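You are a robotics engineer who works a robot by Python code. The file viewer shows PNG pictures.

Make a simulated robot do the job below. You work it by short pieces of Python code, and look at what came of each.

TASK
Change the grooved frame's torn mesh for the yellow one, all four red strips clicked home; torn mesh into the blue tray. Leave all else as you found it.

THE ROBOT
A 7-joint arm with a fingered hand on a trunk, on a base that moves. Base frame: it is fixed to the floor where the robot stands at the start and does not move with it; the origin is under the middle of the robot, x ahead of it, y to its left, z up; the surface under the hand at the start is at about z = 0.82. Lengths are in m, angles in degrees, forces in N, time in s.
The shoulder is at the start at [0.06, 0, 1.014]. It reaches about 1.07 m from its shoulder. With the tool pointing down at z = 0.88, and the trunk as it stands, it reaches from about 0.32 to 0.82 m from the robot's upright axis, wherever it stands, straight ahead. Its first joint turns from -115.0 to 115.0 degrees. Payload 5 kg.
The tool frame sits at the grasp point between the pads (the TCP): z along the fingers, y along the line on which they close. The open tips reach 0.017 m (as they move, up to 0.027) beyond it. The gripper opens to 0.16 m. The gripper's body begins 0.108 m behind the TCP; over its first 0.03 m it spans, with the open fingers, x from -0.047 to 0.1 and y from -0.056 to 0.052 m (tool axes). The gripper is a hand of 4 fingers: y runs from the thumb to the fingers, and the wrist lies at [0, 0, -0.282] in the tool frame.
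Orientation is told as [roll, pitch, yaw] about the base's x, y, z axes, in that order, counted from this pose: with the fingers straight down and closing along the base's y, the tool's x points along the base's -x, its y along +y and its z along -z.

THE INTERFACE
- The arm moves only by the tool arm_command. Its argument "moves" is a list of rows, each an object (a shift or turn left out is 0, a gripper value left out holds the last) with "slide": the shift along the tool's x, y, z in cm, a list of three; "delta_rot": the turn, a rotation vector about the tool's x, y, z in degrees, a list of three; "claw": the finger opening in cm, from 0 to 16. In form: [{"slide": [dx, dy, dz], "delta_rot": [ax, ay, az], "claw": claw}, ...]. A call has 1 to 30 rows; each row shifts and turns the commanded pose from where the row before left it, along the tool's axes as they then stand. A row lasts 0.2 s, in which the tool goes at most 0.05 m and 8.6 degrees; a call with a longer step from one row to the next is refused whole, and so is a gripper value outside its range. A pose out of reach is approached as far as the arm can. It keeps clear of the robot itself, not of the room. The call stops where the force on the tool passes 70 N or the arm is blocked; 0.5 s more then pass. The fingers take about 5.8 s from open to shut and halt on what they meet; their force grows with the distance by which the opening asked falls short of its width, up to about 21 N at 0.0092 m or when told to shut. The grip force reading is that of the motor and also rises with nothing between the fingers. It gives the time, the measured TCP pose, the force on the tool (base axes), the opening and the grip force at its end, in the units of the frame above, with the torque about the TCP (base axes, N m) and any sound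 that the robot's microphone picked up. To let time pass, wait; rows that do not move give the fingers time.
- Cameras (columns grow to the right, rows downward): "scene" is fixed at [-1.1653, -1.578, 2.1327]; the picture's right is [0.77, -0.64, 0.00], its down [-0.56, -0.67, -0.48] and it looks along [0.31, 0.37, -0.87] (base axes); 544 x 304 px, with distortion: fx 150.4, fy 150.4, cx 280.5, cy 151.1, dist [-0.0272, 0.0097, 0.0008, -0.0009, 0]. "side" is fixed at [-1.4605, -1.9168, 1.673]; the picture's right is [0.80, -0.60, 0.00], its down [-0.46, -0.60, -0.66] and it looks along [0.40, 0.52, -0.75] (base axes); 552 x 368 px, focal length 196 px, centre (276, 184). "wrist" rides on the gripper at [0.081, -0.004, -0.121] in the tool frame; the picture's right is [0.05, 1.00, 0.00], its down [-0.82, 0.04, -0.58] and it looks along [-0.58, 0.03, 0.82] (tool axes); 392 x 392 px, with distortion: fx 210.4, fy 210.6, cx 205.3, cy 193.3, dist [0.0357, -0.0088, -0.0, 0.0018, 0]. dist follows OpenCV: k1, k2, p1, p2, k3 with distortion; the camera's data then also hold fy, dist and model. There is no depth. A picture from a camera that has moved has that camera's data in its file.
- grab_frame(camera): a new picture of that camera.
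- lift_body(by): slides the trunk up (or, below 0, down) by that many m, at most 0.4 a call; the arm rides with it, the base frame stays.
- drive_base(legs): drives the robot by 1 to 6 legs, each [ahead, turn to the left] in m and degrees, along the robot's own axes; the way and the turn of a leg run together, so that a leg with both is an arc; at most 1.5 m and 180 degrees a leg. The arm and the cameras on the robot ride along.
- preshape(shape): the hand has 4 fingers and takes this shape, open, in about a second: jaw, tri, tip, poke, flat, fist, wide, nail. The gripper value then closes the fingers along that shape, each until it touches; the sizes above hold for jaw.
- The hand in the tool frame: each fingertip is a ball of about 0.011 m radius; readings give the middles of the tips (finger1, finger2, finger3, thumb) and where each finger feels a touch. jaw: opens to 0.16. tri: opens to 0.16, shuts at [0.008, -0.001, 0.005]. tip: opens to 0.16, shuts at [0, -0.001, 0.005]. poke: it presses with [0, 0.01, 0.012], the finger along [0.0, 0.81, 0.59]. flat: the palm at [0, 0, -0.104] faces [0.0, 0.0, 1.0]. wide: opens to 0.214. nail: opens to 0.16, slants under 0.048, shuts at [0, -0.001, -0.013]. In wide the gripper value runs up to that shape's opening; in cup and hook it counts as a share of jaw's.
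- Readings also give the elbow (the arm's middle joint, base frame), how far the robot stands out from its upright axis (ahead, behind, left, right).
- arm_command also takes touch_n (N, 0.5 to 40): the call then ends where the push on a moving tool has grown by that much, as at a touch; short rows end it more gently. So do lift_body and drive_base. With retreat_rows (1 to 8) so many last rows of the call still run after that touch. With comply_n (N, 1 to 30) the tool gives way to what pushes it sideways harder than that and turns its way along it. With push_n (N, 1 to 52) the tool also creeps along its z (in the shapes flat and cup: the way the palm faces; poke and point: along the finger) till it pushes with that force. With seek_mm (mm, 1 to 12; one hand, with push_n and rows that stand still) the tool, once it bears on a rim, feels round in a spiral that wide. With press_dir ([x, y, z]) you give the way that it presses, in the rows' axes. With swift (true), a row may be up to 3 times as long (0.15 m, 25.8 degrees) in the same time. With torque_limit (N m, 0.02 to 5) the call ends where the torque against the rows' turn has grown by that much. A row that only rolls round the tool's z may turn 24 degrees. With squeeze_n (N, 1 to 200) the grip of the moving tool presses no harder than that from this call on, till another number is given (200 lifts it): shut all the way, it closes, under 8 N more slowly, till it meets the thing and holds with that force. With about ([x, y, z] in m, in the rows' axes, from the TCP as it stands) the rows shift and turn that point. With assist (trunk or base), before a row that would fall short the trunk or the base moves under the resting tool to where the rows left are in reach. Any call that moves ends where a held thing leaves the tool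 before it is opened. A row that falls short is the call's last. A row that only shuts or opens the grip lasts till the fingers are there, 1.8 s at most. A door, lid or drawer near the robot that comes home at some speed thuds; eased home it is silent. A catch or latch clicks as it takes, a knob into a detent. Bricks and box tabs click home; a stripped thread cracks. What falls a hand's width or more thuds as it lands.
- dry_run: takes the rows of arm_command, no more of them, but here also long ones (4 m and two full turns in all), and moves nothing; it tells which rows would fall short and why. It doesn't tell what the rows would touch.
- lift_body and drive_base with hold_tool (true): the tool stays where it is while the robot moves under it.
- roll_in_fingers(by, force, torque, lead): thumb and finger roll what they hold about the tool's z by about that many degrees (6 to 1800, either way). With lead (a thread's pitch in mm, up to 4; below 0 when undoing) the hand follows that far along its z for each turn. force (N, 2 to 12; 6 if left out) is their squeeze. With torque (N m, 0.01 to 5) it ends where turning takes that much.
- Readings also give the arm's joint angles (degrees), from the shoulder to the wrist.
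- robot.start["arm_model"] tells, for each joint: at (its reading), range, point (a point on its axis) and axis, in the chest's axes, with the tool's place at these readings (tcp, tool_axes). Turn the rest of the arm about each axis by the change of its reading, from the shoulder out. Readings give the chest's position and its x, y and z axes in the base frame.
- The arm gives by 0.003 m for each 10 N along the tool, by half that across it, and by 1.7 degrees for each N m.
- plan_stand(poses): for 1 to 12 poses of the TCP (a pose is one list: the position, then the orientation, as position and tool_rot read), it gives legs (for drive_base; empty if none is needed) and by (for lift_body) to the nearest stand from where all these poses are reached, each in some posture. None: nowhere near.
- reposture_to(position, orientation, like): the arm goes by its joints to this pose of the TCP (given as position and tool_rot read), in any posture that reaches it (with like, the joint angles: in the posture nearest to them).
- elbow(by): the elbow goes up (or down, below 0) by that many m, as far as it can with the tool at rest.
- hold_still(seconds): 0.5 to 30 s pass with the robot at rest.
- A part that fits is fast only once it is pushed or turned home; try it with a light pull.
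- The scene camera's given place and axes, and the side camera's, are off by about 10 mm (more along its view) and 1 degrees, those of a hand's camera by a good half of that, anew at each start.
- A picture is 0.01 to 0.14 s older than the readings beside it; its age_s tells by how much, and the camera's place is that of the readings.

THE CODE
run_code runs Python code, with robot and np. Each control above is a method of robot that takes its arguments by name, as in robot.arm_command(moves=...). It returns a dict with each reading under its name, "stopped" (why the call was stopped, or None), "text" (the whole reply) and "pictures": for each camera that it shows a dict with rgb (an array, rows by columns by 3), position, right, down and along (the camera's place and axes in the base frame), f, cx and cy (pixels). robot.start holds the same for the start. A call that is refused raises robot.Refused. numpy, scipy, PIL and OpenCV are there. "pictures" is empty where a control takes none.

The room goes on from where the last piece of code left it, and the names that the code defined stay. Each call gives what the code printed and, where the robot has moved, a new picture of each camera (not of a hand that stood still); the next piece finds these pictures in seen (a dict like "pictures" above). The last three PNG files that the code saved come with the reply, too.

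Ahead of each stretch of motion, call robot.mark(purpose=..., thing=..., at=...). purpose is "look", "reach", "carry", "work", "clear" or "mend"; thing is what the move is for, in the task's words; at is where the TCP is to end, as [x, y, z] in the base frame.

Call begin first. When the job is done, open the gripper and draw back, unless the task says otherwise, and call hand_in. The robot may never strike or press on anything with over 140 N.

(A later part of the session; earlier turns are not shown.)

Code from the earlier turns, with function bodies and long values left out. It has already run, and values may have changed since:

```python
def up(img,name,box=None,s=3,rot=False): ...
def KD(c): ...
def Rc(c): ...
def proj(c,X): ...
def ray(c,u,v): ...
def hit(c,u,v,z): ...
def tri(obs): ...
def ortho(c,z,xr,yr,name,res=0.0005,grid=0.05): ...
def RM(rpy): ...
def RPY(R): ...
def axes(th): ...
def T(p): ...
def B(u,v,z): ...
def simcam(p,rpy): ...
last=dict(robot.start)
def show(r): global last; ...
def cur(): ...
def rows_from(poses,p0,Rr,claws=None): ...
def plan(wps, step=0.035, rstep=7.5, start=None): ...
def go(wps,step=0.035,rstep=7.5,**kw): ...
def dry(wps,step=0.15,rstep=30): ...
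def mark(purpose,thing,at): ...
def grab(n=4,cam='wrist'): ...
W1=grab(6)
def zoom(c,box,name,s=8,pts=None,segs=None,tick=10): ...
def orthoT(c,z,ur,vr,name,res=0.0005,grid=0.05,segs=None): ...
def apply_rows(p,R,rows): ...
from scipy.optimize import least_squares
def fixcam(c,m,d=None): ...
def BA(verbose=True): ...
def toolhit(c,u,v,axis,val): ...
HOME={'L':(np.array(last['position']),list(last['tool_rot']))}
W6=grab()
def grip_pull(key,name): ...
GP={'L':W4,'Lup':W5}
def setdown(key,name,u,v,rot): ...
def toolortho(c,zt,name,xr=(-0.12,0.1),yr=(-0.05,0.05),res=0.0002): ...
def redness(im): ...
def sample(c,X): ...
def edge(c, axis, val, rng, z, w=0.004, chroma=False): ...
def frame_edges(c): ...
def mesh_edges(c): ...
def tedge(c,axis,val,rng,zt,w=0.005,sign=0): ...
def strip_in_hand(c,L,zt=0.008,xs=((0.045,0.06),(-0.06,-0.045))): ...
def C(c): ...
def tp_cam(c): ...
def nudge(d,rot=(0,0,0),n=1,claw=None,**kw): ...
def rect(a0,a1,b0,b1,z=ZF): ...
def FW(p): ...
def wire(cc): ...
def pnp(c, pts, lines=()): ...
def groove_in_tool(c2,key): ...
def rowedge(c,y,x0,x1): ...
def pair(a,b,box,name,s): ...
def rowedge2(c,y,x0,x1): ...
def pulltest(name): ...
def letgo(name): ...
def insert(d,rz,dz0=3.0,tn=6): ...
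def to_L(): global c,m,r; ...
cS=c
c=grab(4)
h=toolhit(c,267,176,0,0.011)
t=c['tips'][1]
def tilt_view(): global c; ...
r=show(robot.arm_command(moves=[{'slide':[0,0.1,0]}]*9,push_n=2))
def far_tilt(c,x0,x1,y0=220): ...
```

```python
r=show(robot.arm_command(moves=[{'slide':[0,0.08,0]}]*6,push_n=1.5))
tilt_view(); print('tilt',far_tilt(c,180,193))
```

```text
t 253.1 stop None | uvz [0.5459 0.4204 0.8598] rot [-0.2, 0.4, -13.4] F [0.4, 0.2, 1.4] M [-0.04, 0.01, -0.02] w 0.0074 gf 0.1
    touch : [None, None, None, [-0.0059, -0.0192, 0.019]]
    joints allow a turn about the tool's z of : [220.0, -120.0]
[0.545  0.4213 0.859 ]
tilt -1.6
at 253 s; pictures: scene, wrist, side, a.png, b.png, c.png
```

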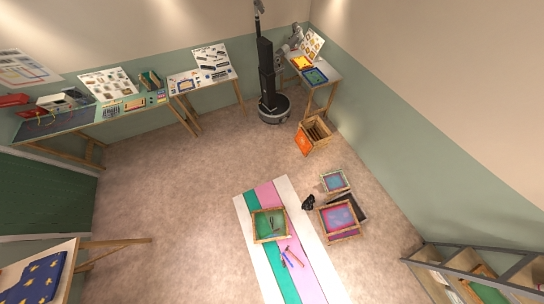

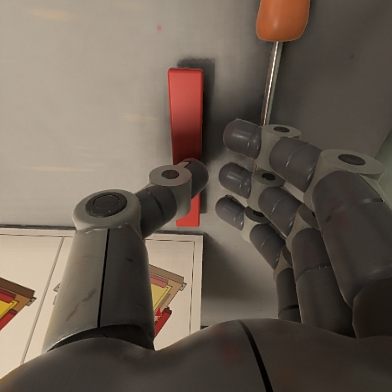

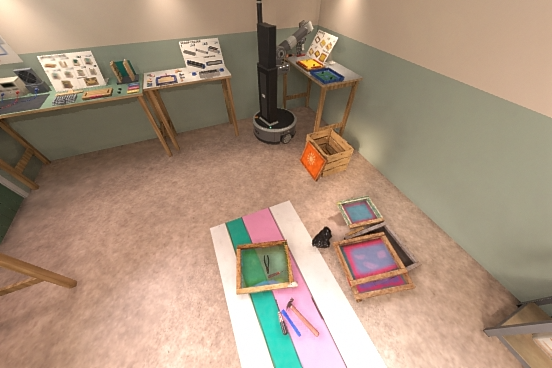

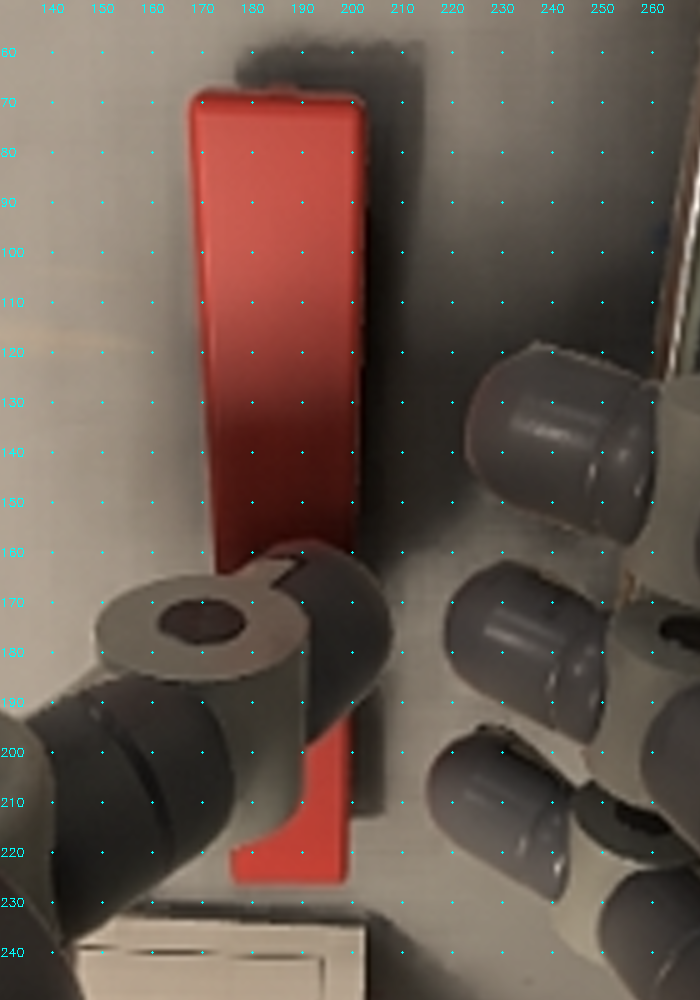

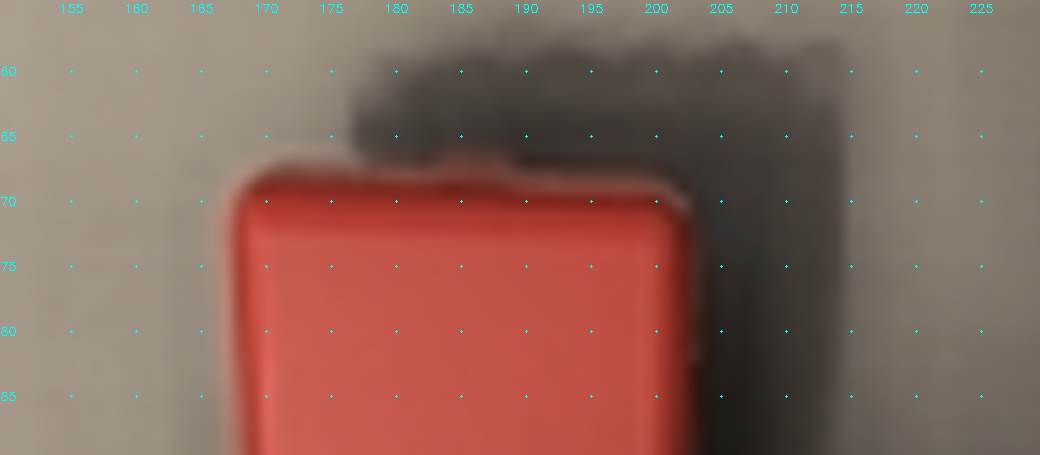

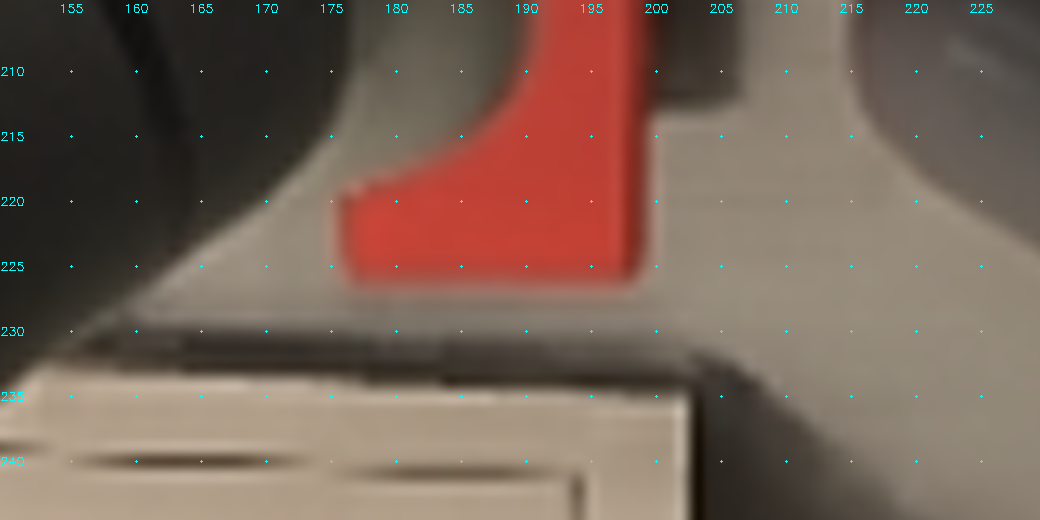

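```python
r=show(robot.arm_command(moves=[{'slide':[0,0,-0.15]},{'slide':[0,0,-0.2]},{'slide':[0,0,-0.3]}]))
mark('reach','left short red strip',B(0.5455,0.4,0.8455))
r=show(robot.arm_command(moves=[{'slide':[0,-0.52,0],'claw':3.0}]*4+[{'claw':3.0}]))
c=grab(); zc=(r['position'][2]+tp_cam(c)[2])/2
for zt in (0.024,0.026,0.028): print(zt,strip_in_hand(c,0.128,zt))
print(tp_cam(c)); zoom(c,(130,50,270,250),'a.png',s=5,tick=10)
```

```text
t 254.1 stop None | uvz [0.5463 0.4211 0.8653] rot [-0.2, 0.4, -13.4] F [0.2, 0.7, 0.4] M [0.01, 0.02, -0.03] w 0.0075 gf 0.2
    joints allow a turn about the tool's z of : [220.0, -120.0]
t 255.2 stop None | uvz [0.5453 0.4005 0.8642] rot [-0.1, 0.4, -13.4] F [0.2, -0.4, 0.6] M [0.02, -0.03, -0.02] w 0.0294 gf 0.1
    joints allow a turn about the tool's z of : [220.0, -120.0]
0.024 [-1.25, 21.5, 0.5, 21.0, -62.1, 63.9]
0.026 [-1.15, 21.7, 0.6, 21.4, -63.9, 63.7]
0.028 [-1.0, 22.0, 0.75, 21.7, -65.8, 63.5]
[0.5449 0.4014 0.8648]
at 255 s; pictures: scene, wrist, side, a.png
```

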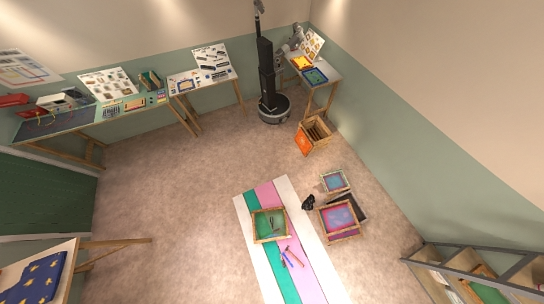

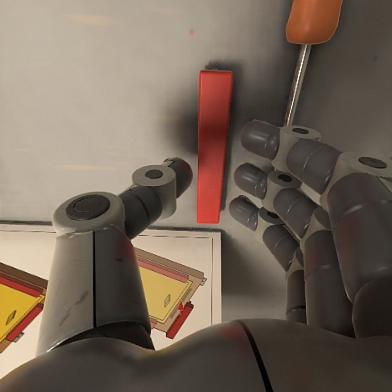

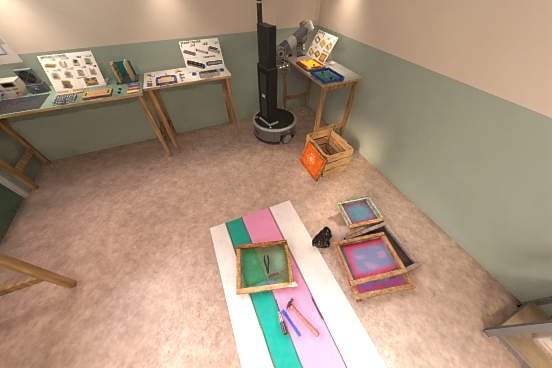

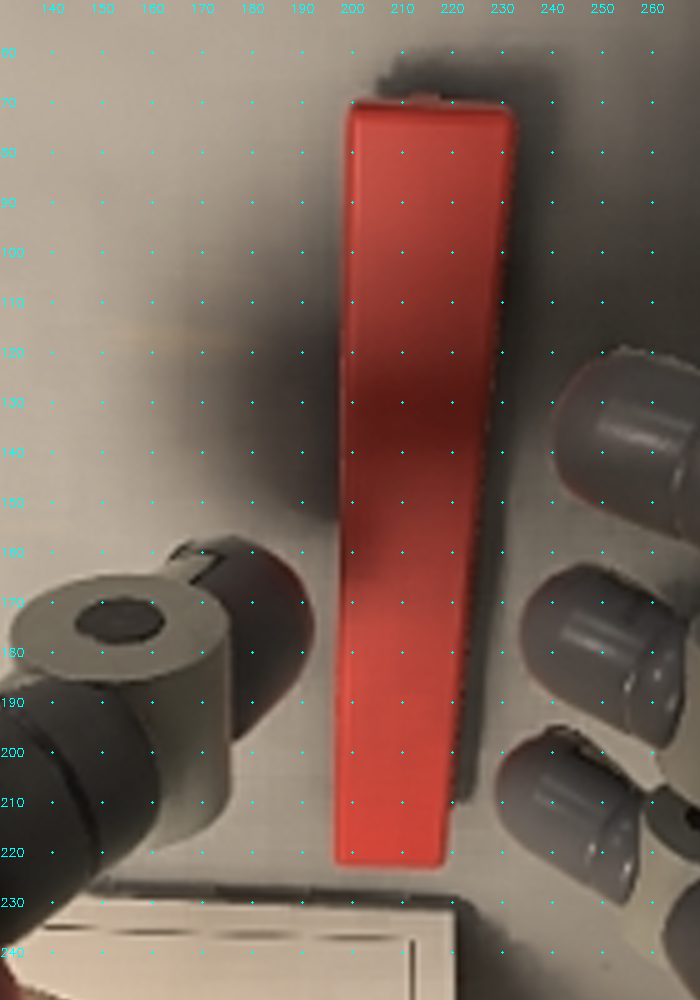

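```python
r=nudge([0,0,19.8],rot=(0,-0.3,-1.0),n=5)
c=grab(); m=strip_in_hand(c,0.128); print(m,tp_cam(c))
if -0.7<(m[0]+m[2])/2<0.7 and 128.7<m[5]-m[4]<131:
    r=show(robot.arm_command(moves=[{'claw':0},{}]))
    c=grab(); GP['L2']=c; print(strip_in_hand(c,0.128),tp_cam(c),'tilt',far_tilt(c,199,216,225))
pair(c,W6,(160,50,280,250),'a.png',5)
```

```text
t 256.5 stop None | uvz [0.5449 0.3995 0.8443] rot [0.0, -0.3, -12.4] F [-0.1, 0.1, -0.3] M [-0.02, -0.01, -0.01] w 0.0294 gf 0.1
    joints allow a turn about the tool's z of : [220.0, -120.0]
[0.45, 22.1, 0.2, 21.4, -65.6, 63.5] [0.5437 0.4003 0.8448]
t 257.9 stop None | uvz [0.5448 0.3995 0.8446] rot [0.0, -0.4, -12.5] F [-0.3, -0.3, 0.5] M [0.01, 0.04, 0.03] w 0.0182 gf 21.5
    mean force : [-0.13, 0.2, 0.07]
    touch : [[0.0297, 0.0107, 0.0062], [0.0003, 0.0119, 0.0057], [-0.03, 0.0112, 0.0054], [-0.0008, -0.0119, 0.0038]]
    joints allow a turn about the tool's z of : [220.0, -120.0]
[0.85, 22.3, 0.25, 21.5, -65.5, 63.4] [0.5438 0.4001 0.8452] tilt -3.8
at 258 s; pictures: scene, wrist, side, a.png
```

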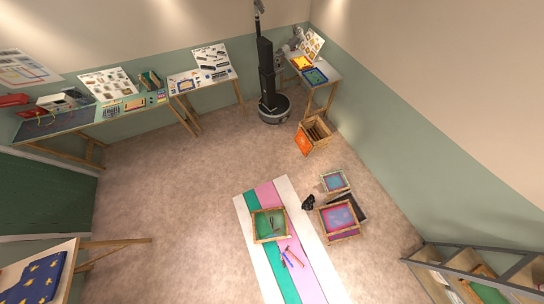

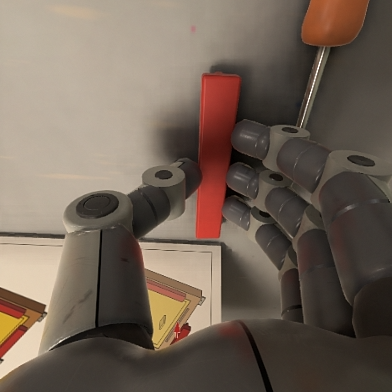

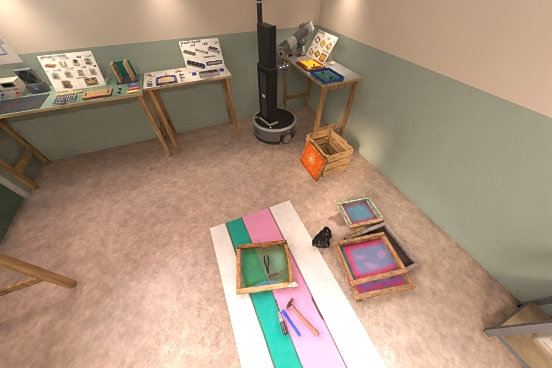

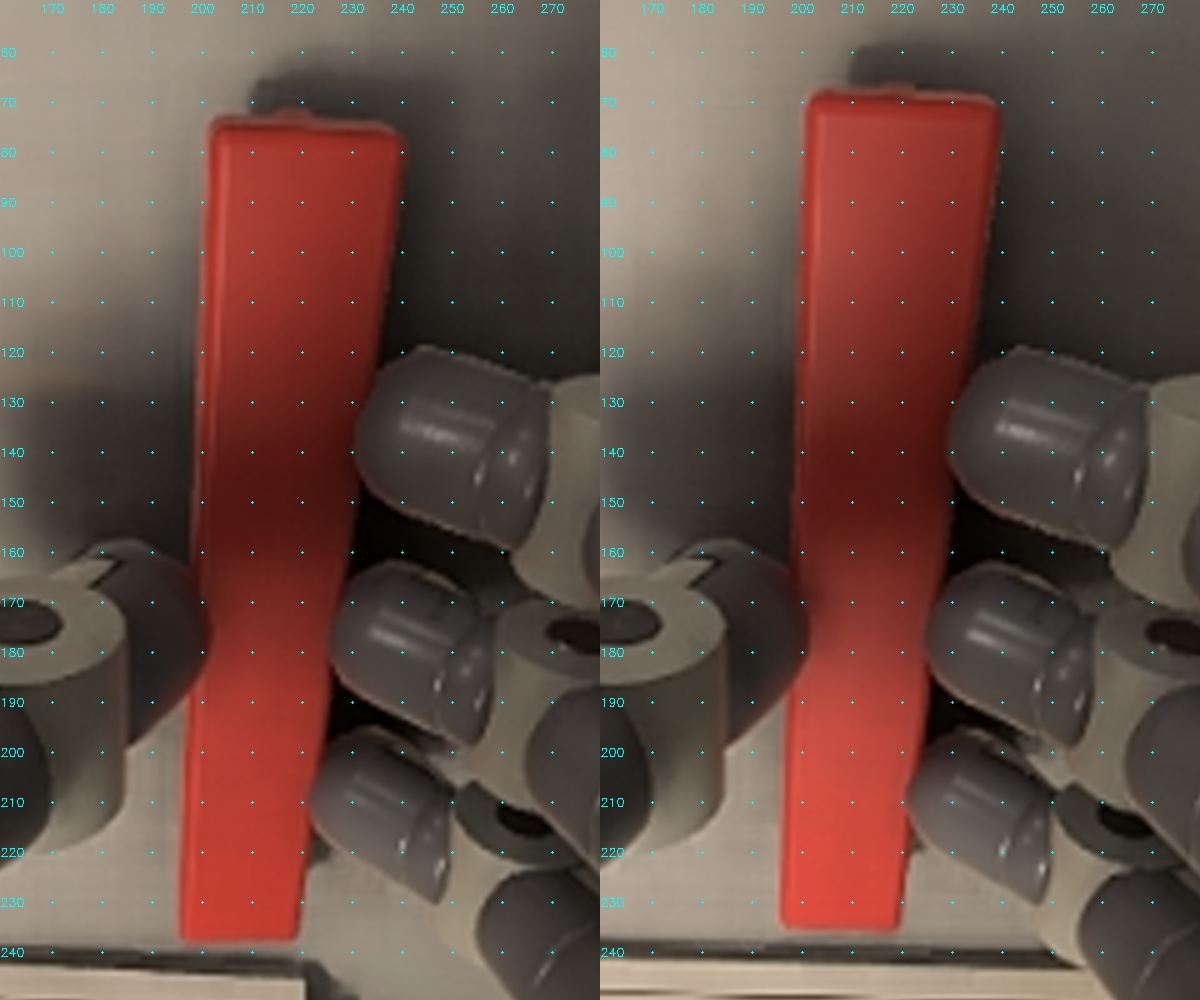

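```python
print(HOME['L'])
c=grab(6)
print(strip_in_hand(c,0.128))
from PIL import Image
Image.fromarray(np.clip(c['rgb'],0,255).astype(np.uint8)).resize((1176,1176),Image.LANCZOS).save('a.png')
print({k:last[k] for k in last if k not in ('pictures','text')})
```

```text
(array([0.5092, 0.0419, 0.8662]), [-0.1, 0.0, -14.8])
[0.85, 22.3, 0.25, 21.5, -65.5, 63.4]
{'stopped': None, 'clock': 257.9, 'position': [0.6279, 0.2493, 0.8446], 'tool_rot': [0.0, -0.4, -12.5], 'wrist_force': [-0.3, -0.3, 0.5], 'mean force': [-0.13, 0.2, 0.07], 'wrist_torque': [0.01, 0.04, 0.03], 'gripper_width': 0.0182, 'gripper_force': 21.5, 'shape': 'jaw', 'fingertips': [[0.0295, 0.0192, 0.0065], [-0.0003, 0.0193, 0.0062], [-0.0303, 0.0186, 0.0061], [-0.0006, -0.0217, 0.0041]], 'touch': [[0.0297, 0.0107, 0.0062], [0.0003, 0.0119, 0.0057], [-0.03, 0.0112, 0.0054], [-0.0008, -0.0119, 0.0038]], 'joint angles': [17.4, 60.8, 72.4, 84.9, -86.3, 92.2, -45.6], 'elbow': [0.3976, -0.0639, 1.1927], "joints allow a turn about the tool's z of": [220.0, -120.0], 'trunk travel left (down, up)': [-0.624, 0.366], 'robot x, y, heading': [-0.0021, 0.0015, -0.1], 'stands out': [0.691, 0.302, 0.345, 0.345], 'chest position': [-0.0008, 0.0002, 1.0148], 'chest axes': [[1.0, 0.0, -0.0001], [0.0, 1.0, -0.0001], [0.0001, 0.0001, 1.0]]}
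at 258 s; pictures: a.png
```

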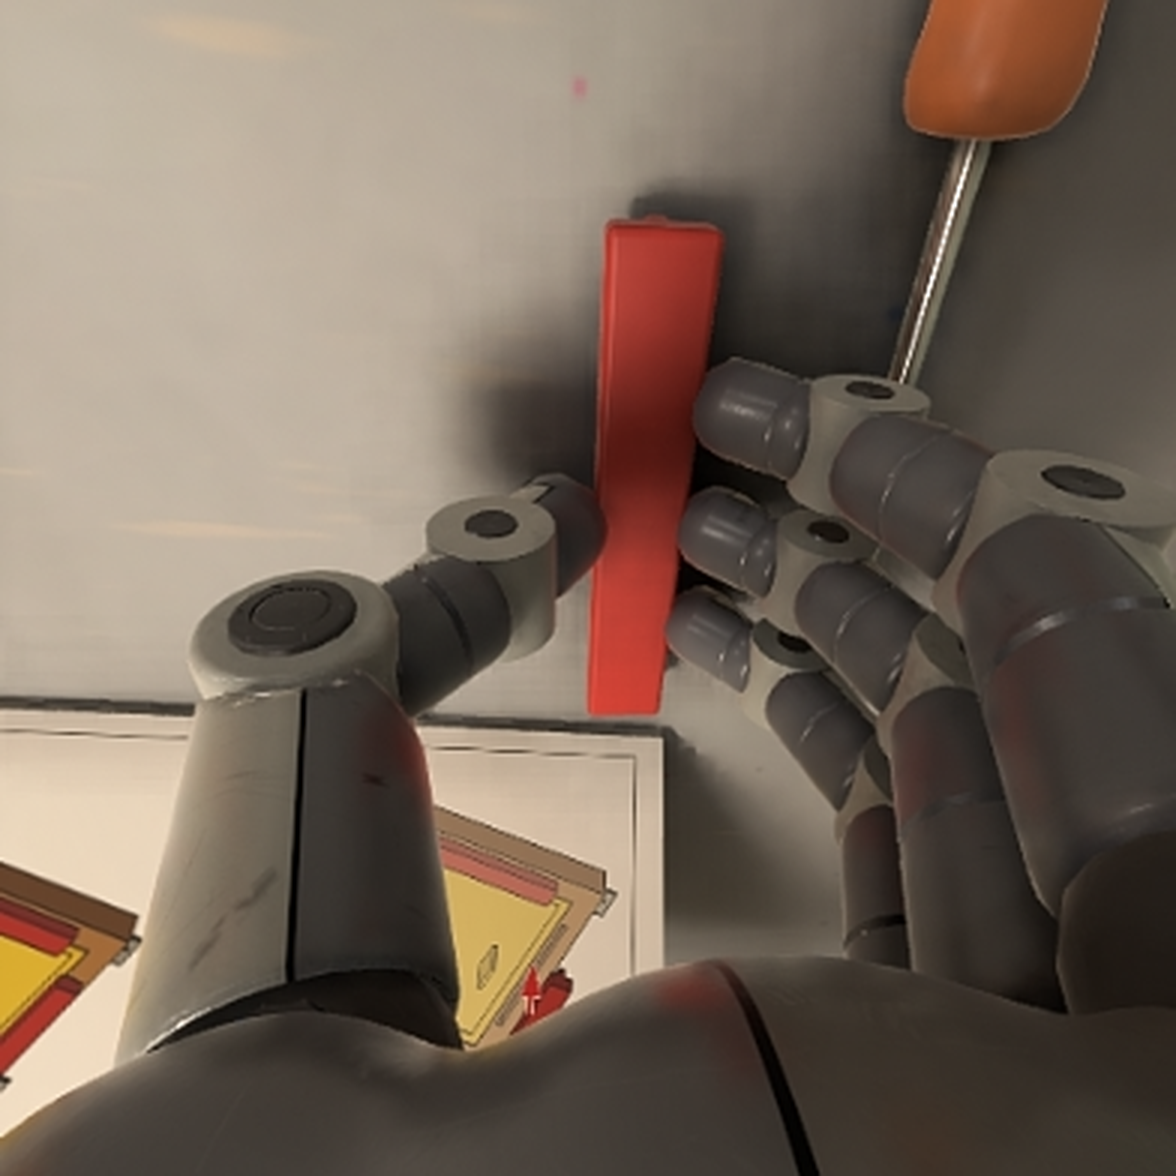

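```python
mark('carry','left short red strip',HOME['L'][0])
r=go([(B(0.5448,0.3995,0.860),None,None,0.008),(B(0.535,0.385,0.895),[0,-0.3,-13],None,0.02),(B(0.484,0.19,0.900),[0,-0.2,-14.3],None,0.03),(B(0.480,0.1695,0.892),None,None,0.012),(B(0.480,0.1688,0.879),None,None,0.005)])
c=grab(6); print(strip_in_hand(c,0.128))
pair(c,GP['Lup'],(190,0,265,95),'b.png',8); pair(c,GP['Lup'],(165,220,240,270),'c.png',8)
Image.fromarray(np.clip(c['rgb'],0,255).astype(np.uint8)).resize((1176,1176),Image.LANCZOS).save('a.png')
```

```text
t 261.6 stop None | uvz [0.483  0.1688 0.8801] rot [-0.1, -0.2, -13.9] F [-0.1, -0.5, -1.0] M [-0.01, -0.05, 0.02] w 0.0182 gf 21.0
    touch : [[0.03, 0.0113, 0.0041], [0.001, 0.0109, 0.0063], [-0.0304, 0.0103, 0.0062], [0.0005, -0.0111, 0.0045]]
    joints allow a turn about the tool's z of : [240.0, -120.0]
[0.7, 22.0, 0.3, 21.4, -65.5, 63.5]
at 262 s; pictures: scene, wrist, side, b.png, c.png, a.png
```

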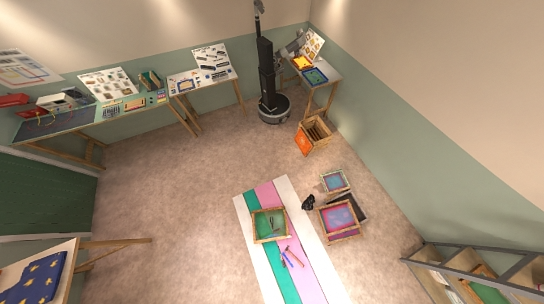

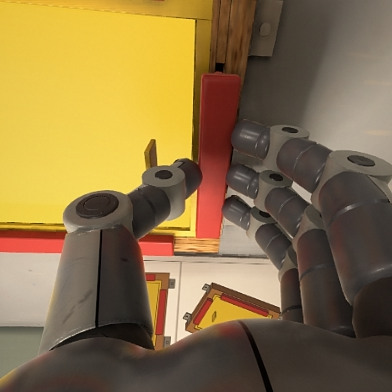

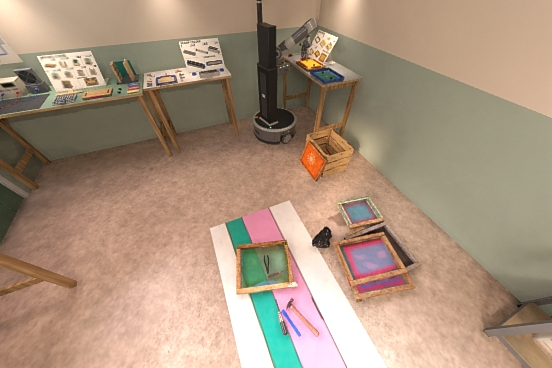

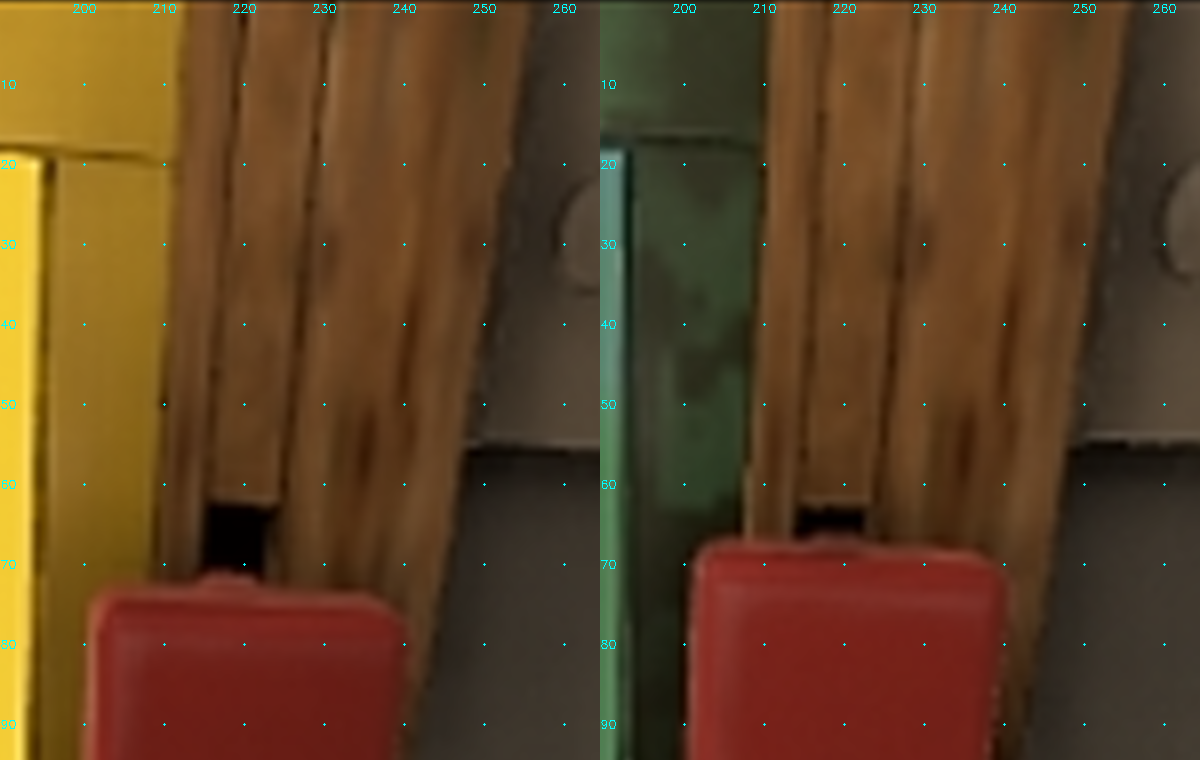

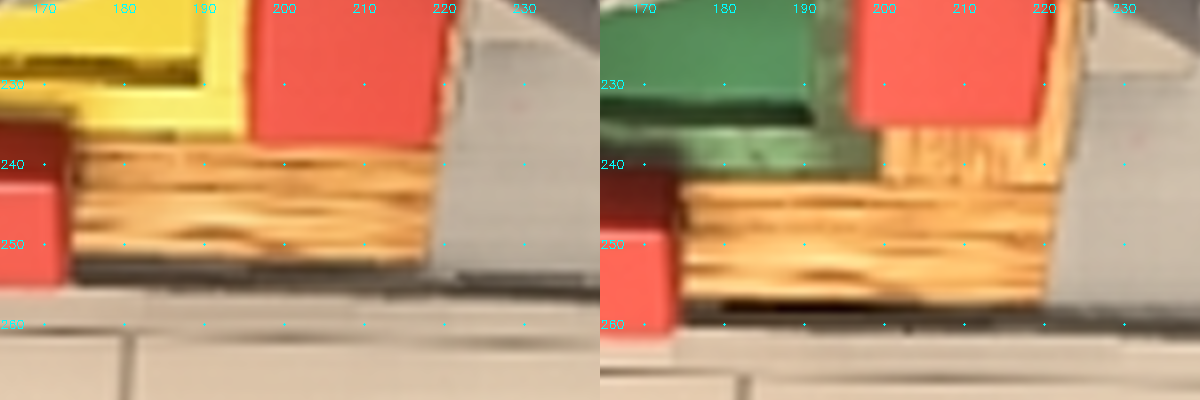

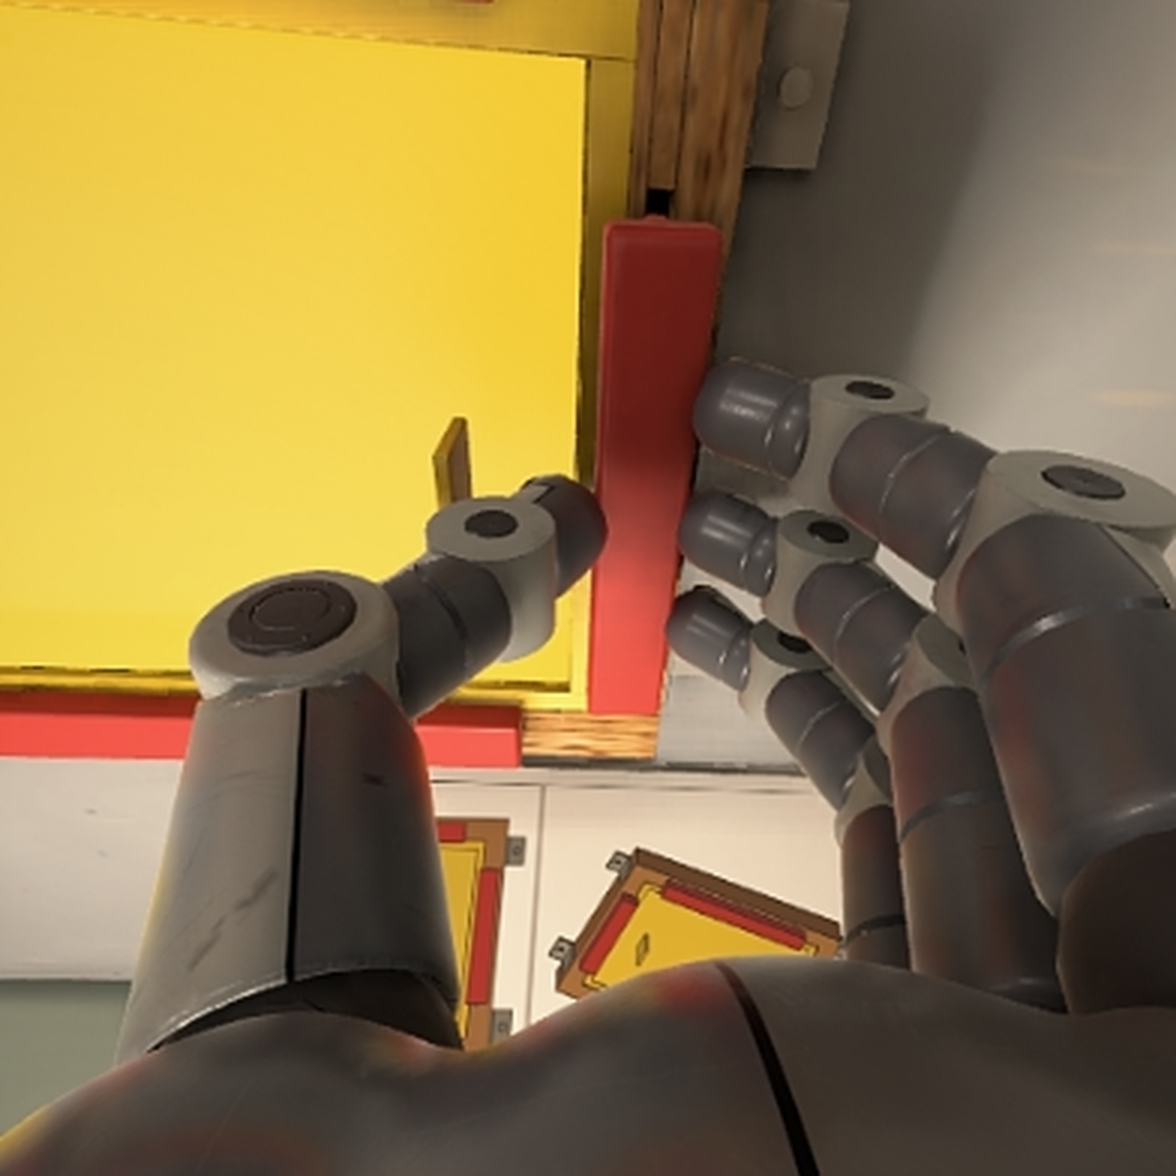

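```python
for k in ('L','Lup'):
    print(k,T(np.array(GP[k]['position'])),GP[k]['along'],strip_in_hand(GP[k],0.128))
print(T(np.array(c['position'])),c['along'])
pair(c,GP['L'],(190,0,265,95),'b.png',8); pair(c,GP['L'],(165,220,240,270),'c.png',8)
```

```text
L [0.4004768  0.16445843 0.9881    ] [ 0.5662 -0.1211 -0.8154] [0.3, 23.4, 0.55, 21.9, -62.8, 66.4]
Lup [0.4014616  0.16543831 0.9941    ] [ 0.5655 -0.1199 -0.816 ] [0.4, 23.2, 0.4, 21.8, -62.8, 66.3]
[0.40185187 0.16274987 1.0015    ] [ 0.569  -0.1116 -0.8147]
at 262 s; pictures: b.png, c.png
```

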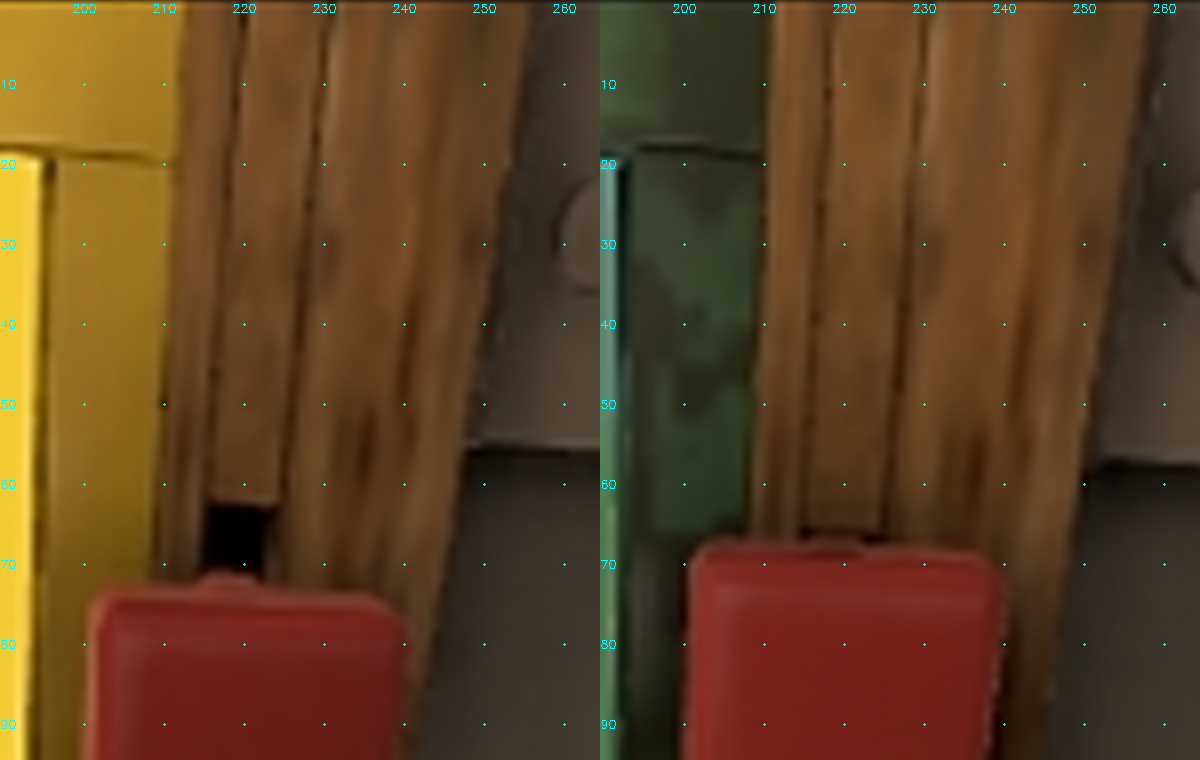

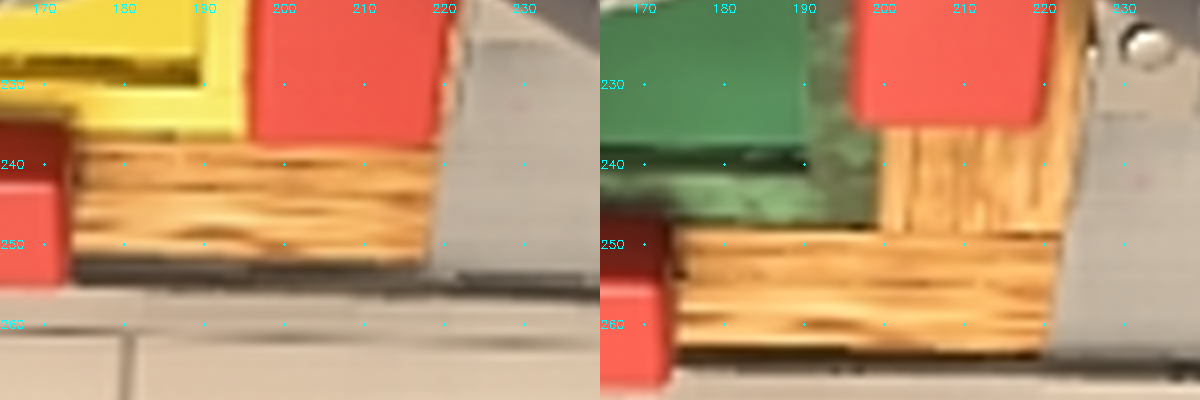

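```python
def bp_tool(c,px,z=0.8465):
    cc=C(c)
    s=least_squares(lambda x: proj(cc,np.array([x[0],x[1],z]))[0]-np.array(px),c['tp'][:2],x_scale=0.01)
    return (c['tR'].T@(np.array([*s.x,z])-c['tp'])*1000).round(1)
for nm,cc,pts in (('now',c,[(219.7,62.3),(217.8,252.3),(211.5,19.5)]),('Lup',GP['Lup'],[(218.4,62.8),(219.9,257.5),(210,18.3)]),('L',GP['L'],[(219.5,65.5),(220.4,264),(210,19)])):
    print(nm,T(cc['tp']).round(4),[bp_tool(cc,p) for p in pts])
print('tongue end now',bp_tool(c,(218.5,71.3),c['tp'][2]-0.0265),'Lup',bp_tool(GP['Lup'],(219.2,66.3),GP['Lup']['tp'][2]-0.026))
groove_in_tool(c,'L')
```

```text
now [0.483  0.1688 0.8801] [array([67.7,  0.9, 33.4]), array([-117. ,   16.1,   34. ]), array([88. , -5.8, 33.3])]
Lup [0.4826 0.1676 0.8722] [array([67.9, -0.4, 25.7]), array([-115.5,   17.9,   25.7]), array([87.9, -6.9, 25.7])]
L [0.4822 0.1689 0.8662] [array([66.9, -0. , 19.7]), array([-118.8,   18.3,   19.7]), array([87.2, -7. , 19.7])]
tongue end now [63.4  0.1 26.3] Lup [66.1  0.3 26. ]
  groove in tool mm [ 2.  -1.2 33.6] slope deg [ 0.7 -0.2] | tcp-groove uvz [ 1.8  1.3 33.6]
at 262 s; pictures: none, as the robot has not moved
```

```python
mark('work','left short red strip',B(0.4797,0.169,0.866))
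r=insert((3.2,0.25),0.6,dz0=3.5)
c=grab(6); print(strip_in_hand(c,0.128))
pair(c,GP['L'],(190,0,265,95),'b.png',8); pair(c,GP['L'],(165,220,240,270),'c.png',8)
```

```text
t 266.0 stop stopped in row 19: the force on the tool changed by as much as was asked; the commanded pose now lies on the row's line, as far along as the tool got | uvz [0.478  0.1691 0.8656] rot [-0.1, -0.1, -14.8] F [-0.4, -0.1, 0.7] M [0.0, 0.0, 0.06] w 0.0183 gf 20.8
    touch : [[0.0296, 0.01, 0.0051], [-0.0004, 0.0111, 0.0059], [-0.0297, 0.0107, 0.0051], [0.0001, -0.0114, 0.005]]
    joints allow a turn about the tool's z of : [240.0, -120.0]
    stopped in row 19 : the force on the tool changed by as much as was asked; the commanded pose now lies on the row's line, as far along as the tool got
[0.55, 23.3, 0.3, 21.6, -66.6, 63.6]
at 266 s; pictures: scene, wrist, side, b.png, c.png
```

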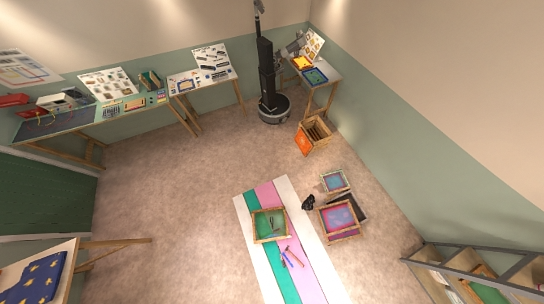

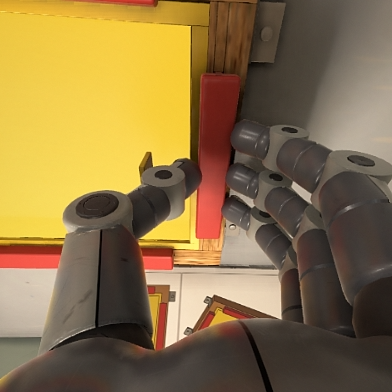

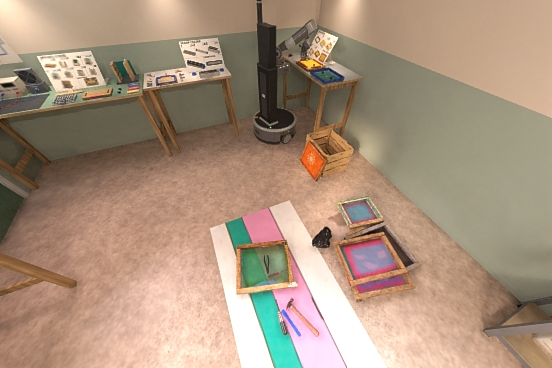

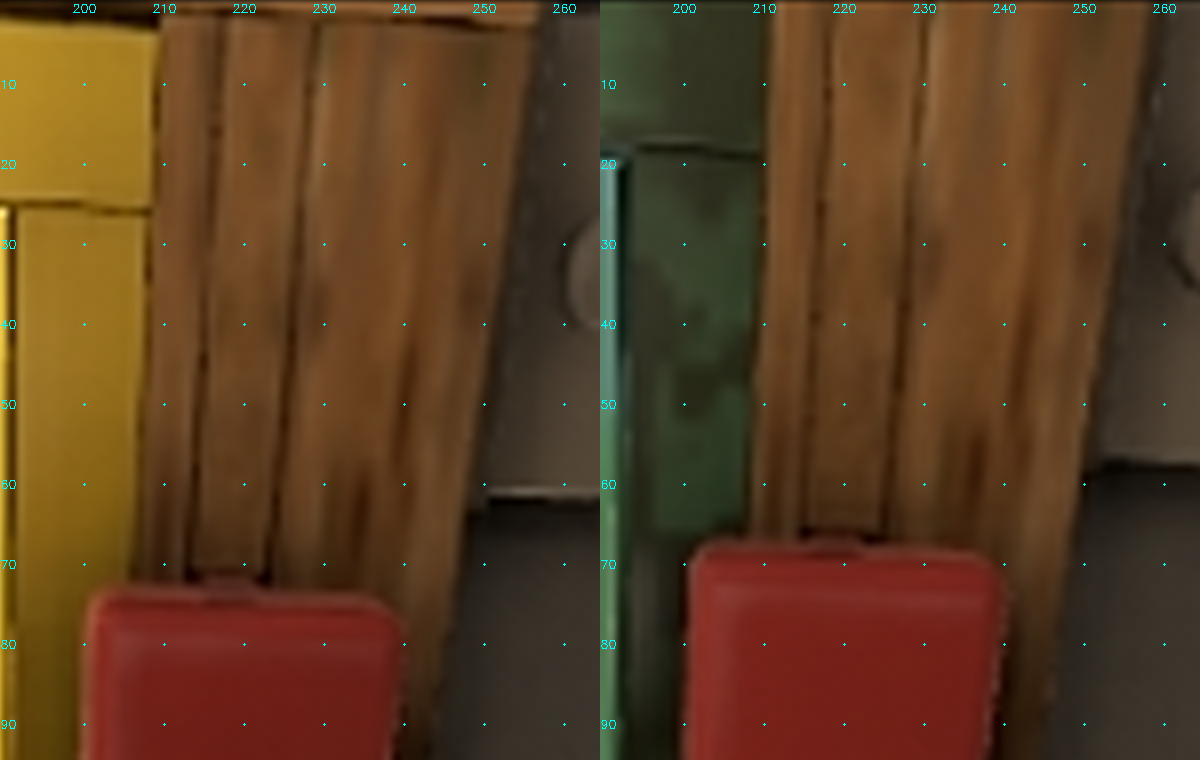

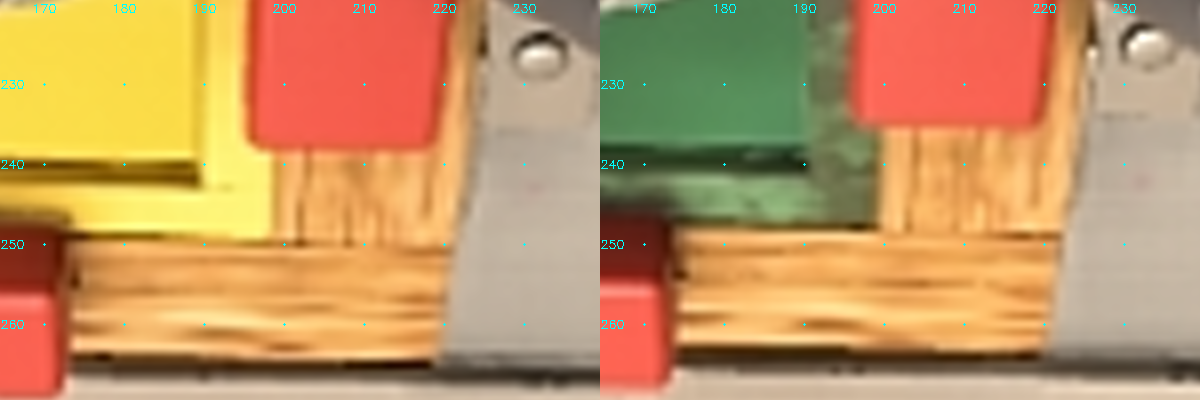

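```python
mark('work','left short red strip',B(0.479,0.169,0.8685))
r=show(robot.arm_command(moves=[{'claw':2.5},{'slide':[-0.05,0,-0.15]},{'slide':[-0.05,0,-0.15]}]))
c=grab(6); m=strip_in_hand(c,0.128); print(m,m[5]-m[4])
pair(c,GP['L'],(190,0,265,95),'b.png',8); pair(c,GP['L'],(165,220,240,270),'c.png',8)
```

```text
t 267.3 stop None | uvz [0.4796 0.1692 0.869 ] rot [-0.1, -0.2, -14.8] F [-0.2, 0.2, 0.0] M [0.0, -0.04, 0.02] w 0.0237 gf 0.0
    joints allow a turn about the tool's z of : [240.0, -120.0]
[-0.7, 22.4, -0.15, 21.1, -63.7, 64.0] 127.7
at 267 s; pictures: scene, wrist, side, b.png, c.png
```

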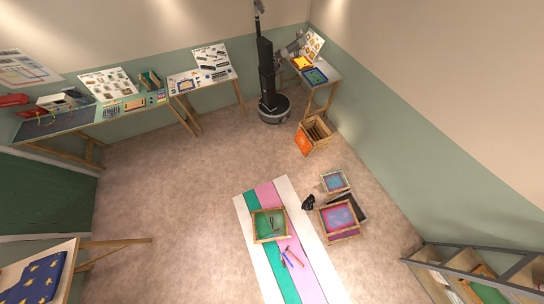

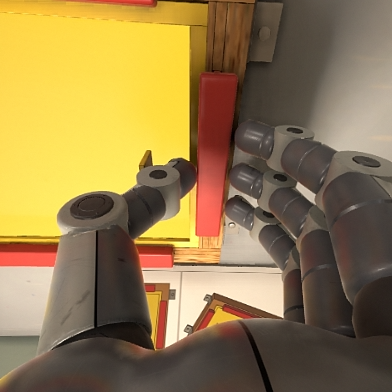

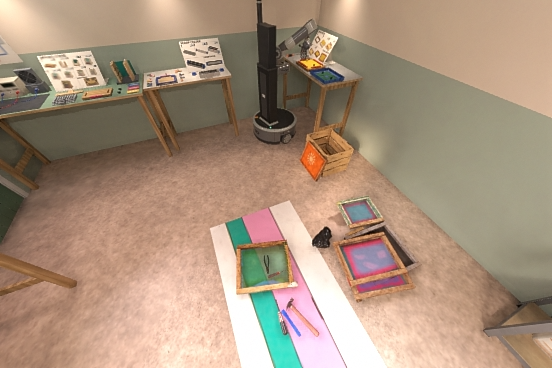

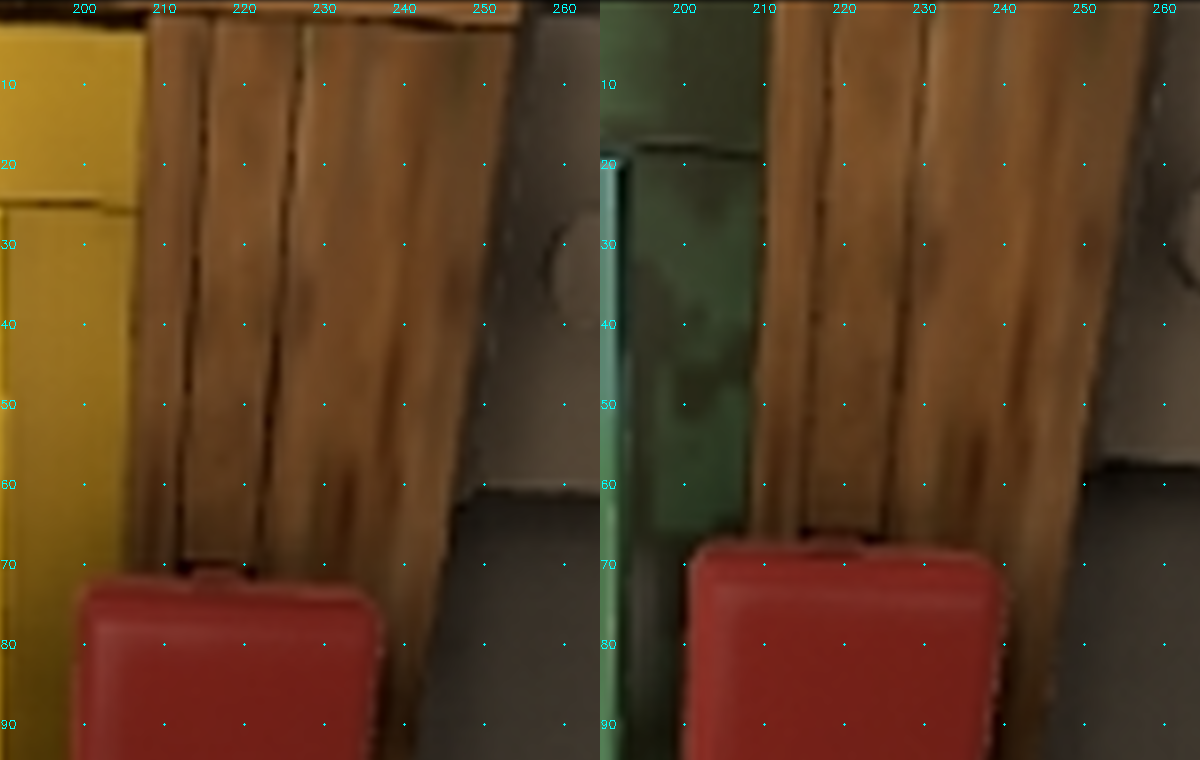

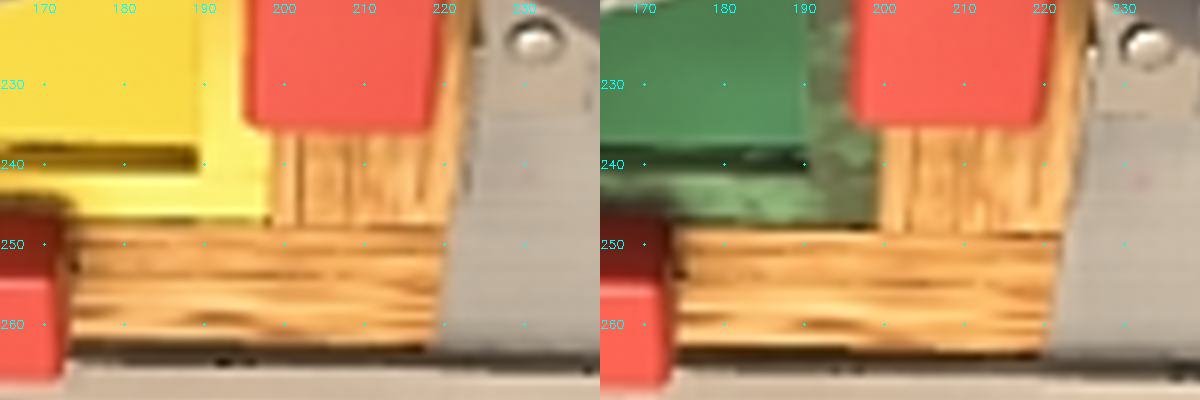

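```python
mark('work','left short red strip',B(0.4796,0.1688,0.867))
r=show(robot.arm_command(moves=[{'claw':0}]))
c=grab(4); m=strip_in_hand(c,0.128); print(m,m[5]-m[4])
if r['gripper_width']>0.016:
    r=show(robot.arm_command(moves=[{'slide':[0,-0.015,0.07]}]*3+[{'slide':[0,0,0.07]}]*7,touch_n=9))
c=grab(6); m=strip_in_hand(c,0.128); print(m,m[5]-m[4])
pair(c,GP['L'],(190,0,265,95),'b.png',8); pair(c,GP['L'],(165,220,240,270),'c.png',8)
```

```text
t 268.3 stop None | uvz [0.4797 0.1698 0.8695] rot [-0.1, -0.2, -14.8] F [0.2, 0.2, -1.0] M [0.0, -0.01, 0.01] w 0.0183 gf 21.4
    mean force : [-0.06, -0.16, 0.2]
    touch : [[0.0301, 0.0085, 0.007], [-0.0003, 0.0103, 0.0078], [-0.0304, 0.0096, 0.0076], [-0.001, -0.0124, 0.0085]]
    joints allow a turn about the tool's z of : [240.0, -120.0]
[-0.65, 22.3, -0.5, 21.0, -62.4, 64.0] 126.4
t 270.8 stop stopped in row 10: the force on the tool changed by as much as was asked; the commanded pose now lies on the row's line, as far along as the tool got | uvz [0.4789 0.1694 0.8673] rot [-0.1, -0.3, -14.8] F [0.0, -0.5, 1.6] M [0.01, -0.01, 0.06] w 0.0185 gf 20.7
    touch : [[0.0291, 0.0103, 0.0075], [-0.0002, 0.0096, 0.0082], [-0.0301, 0.0104, 0.0079], [0.0, -0.0119, 0.0078]]
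    joints allow a turn about the tool's z of : [240.0, -120.0]
    heard : snap
    stopped in row 10 : the force on the tool changed by as much as was asked; the commanded pose now lies on the row's line, as far along as the tool got
[-0.25, 22.3, -0.55, 21.1, -62.8, 64.0] 126.8
at 271 s; pictures: scene, wrist, side, b.png, c.png
```

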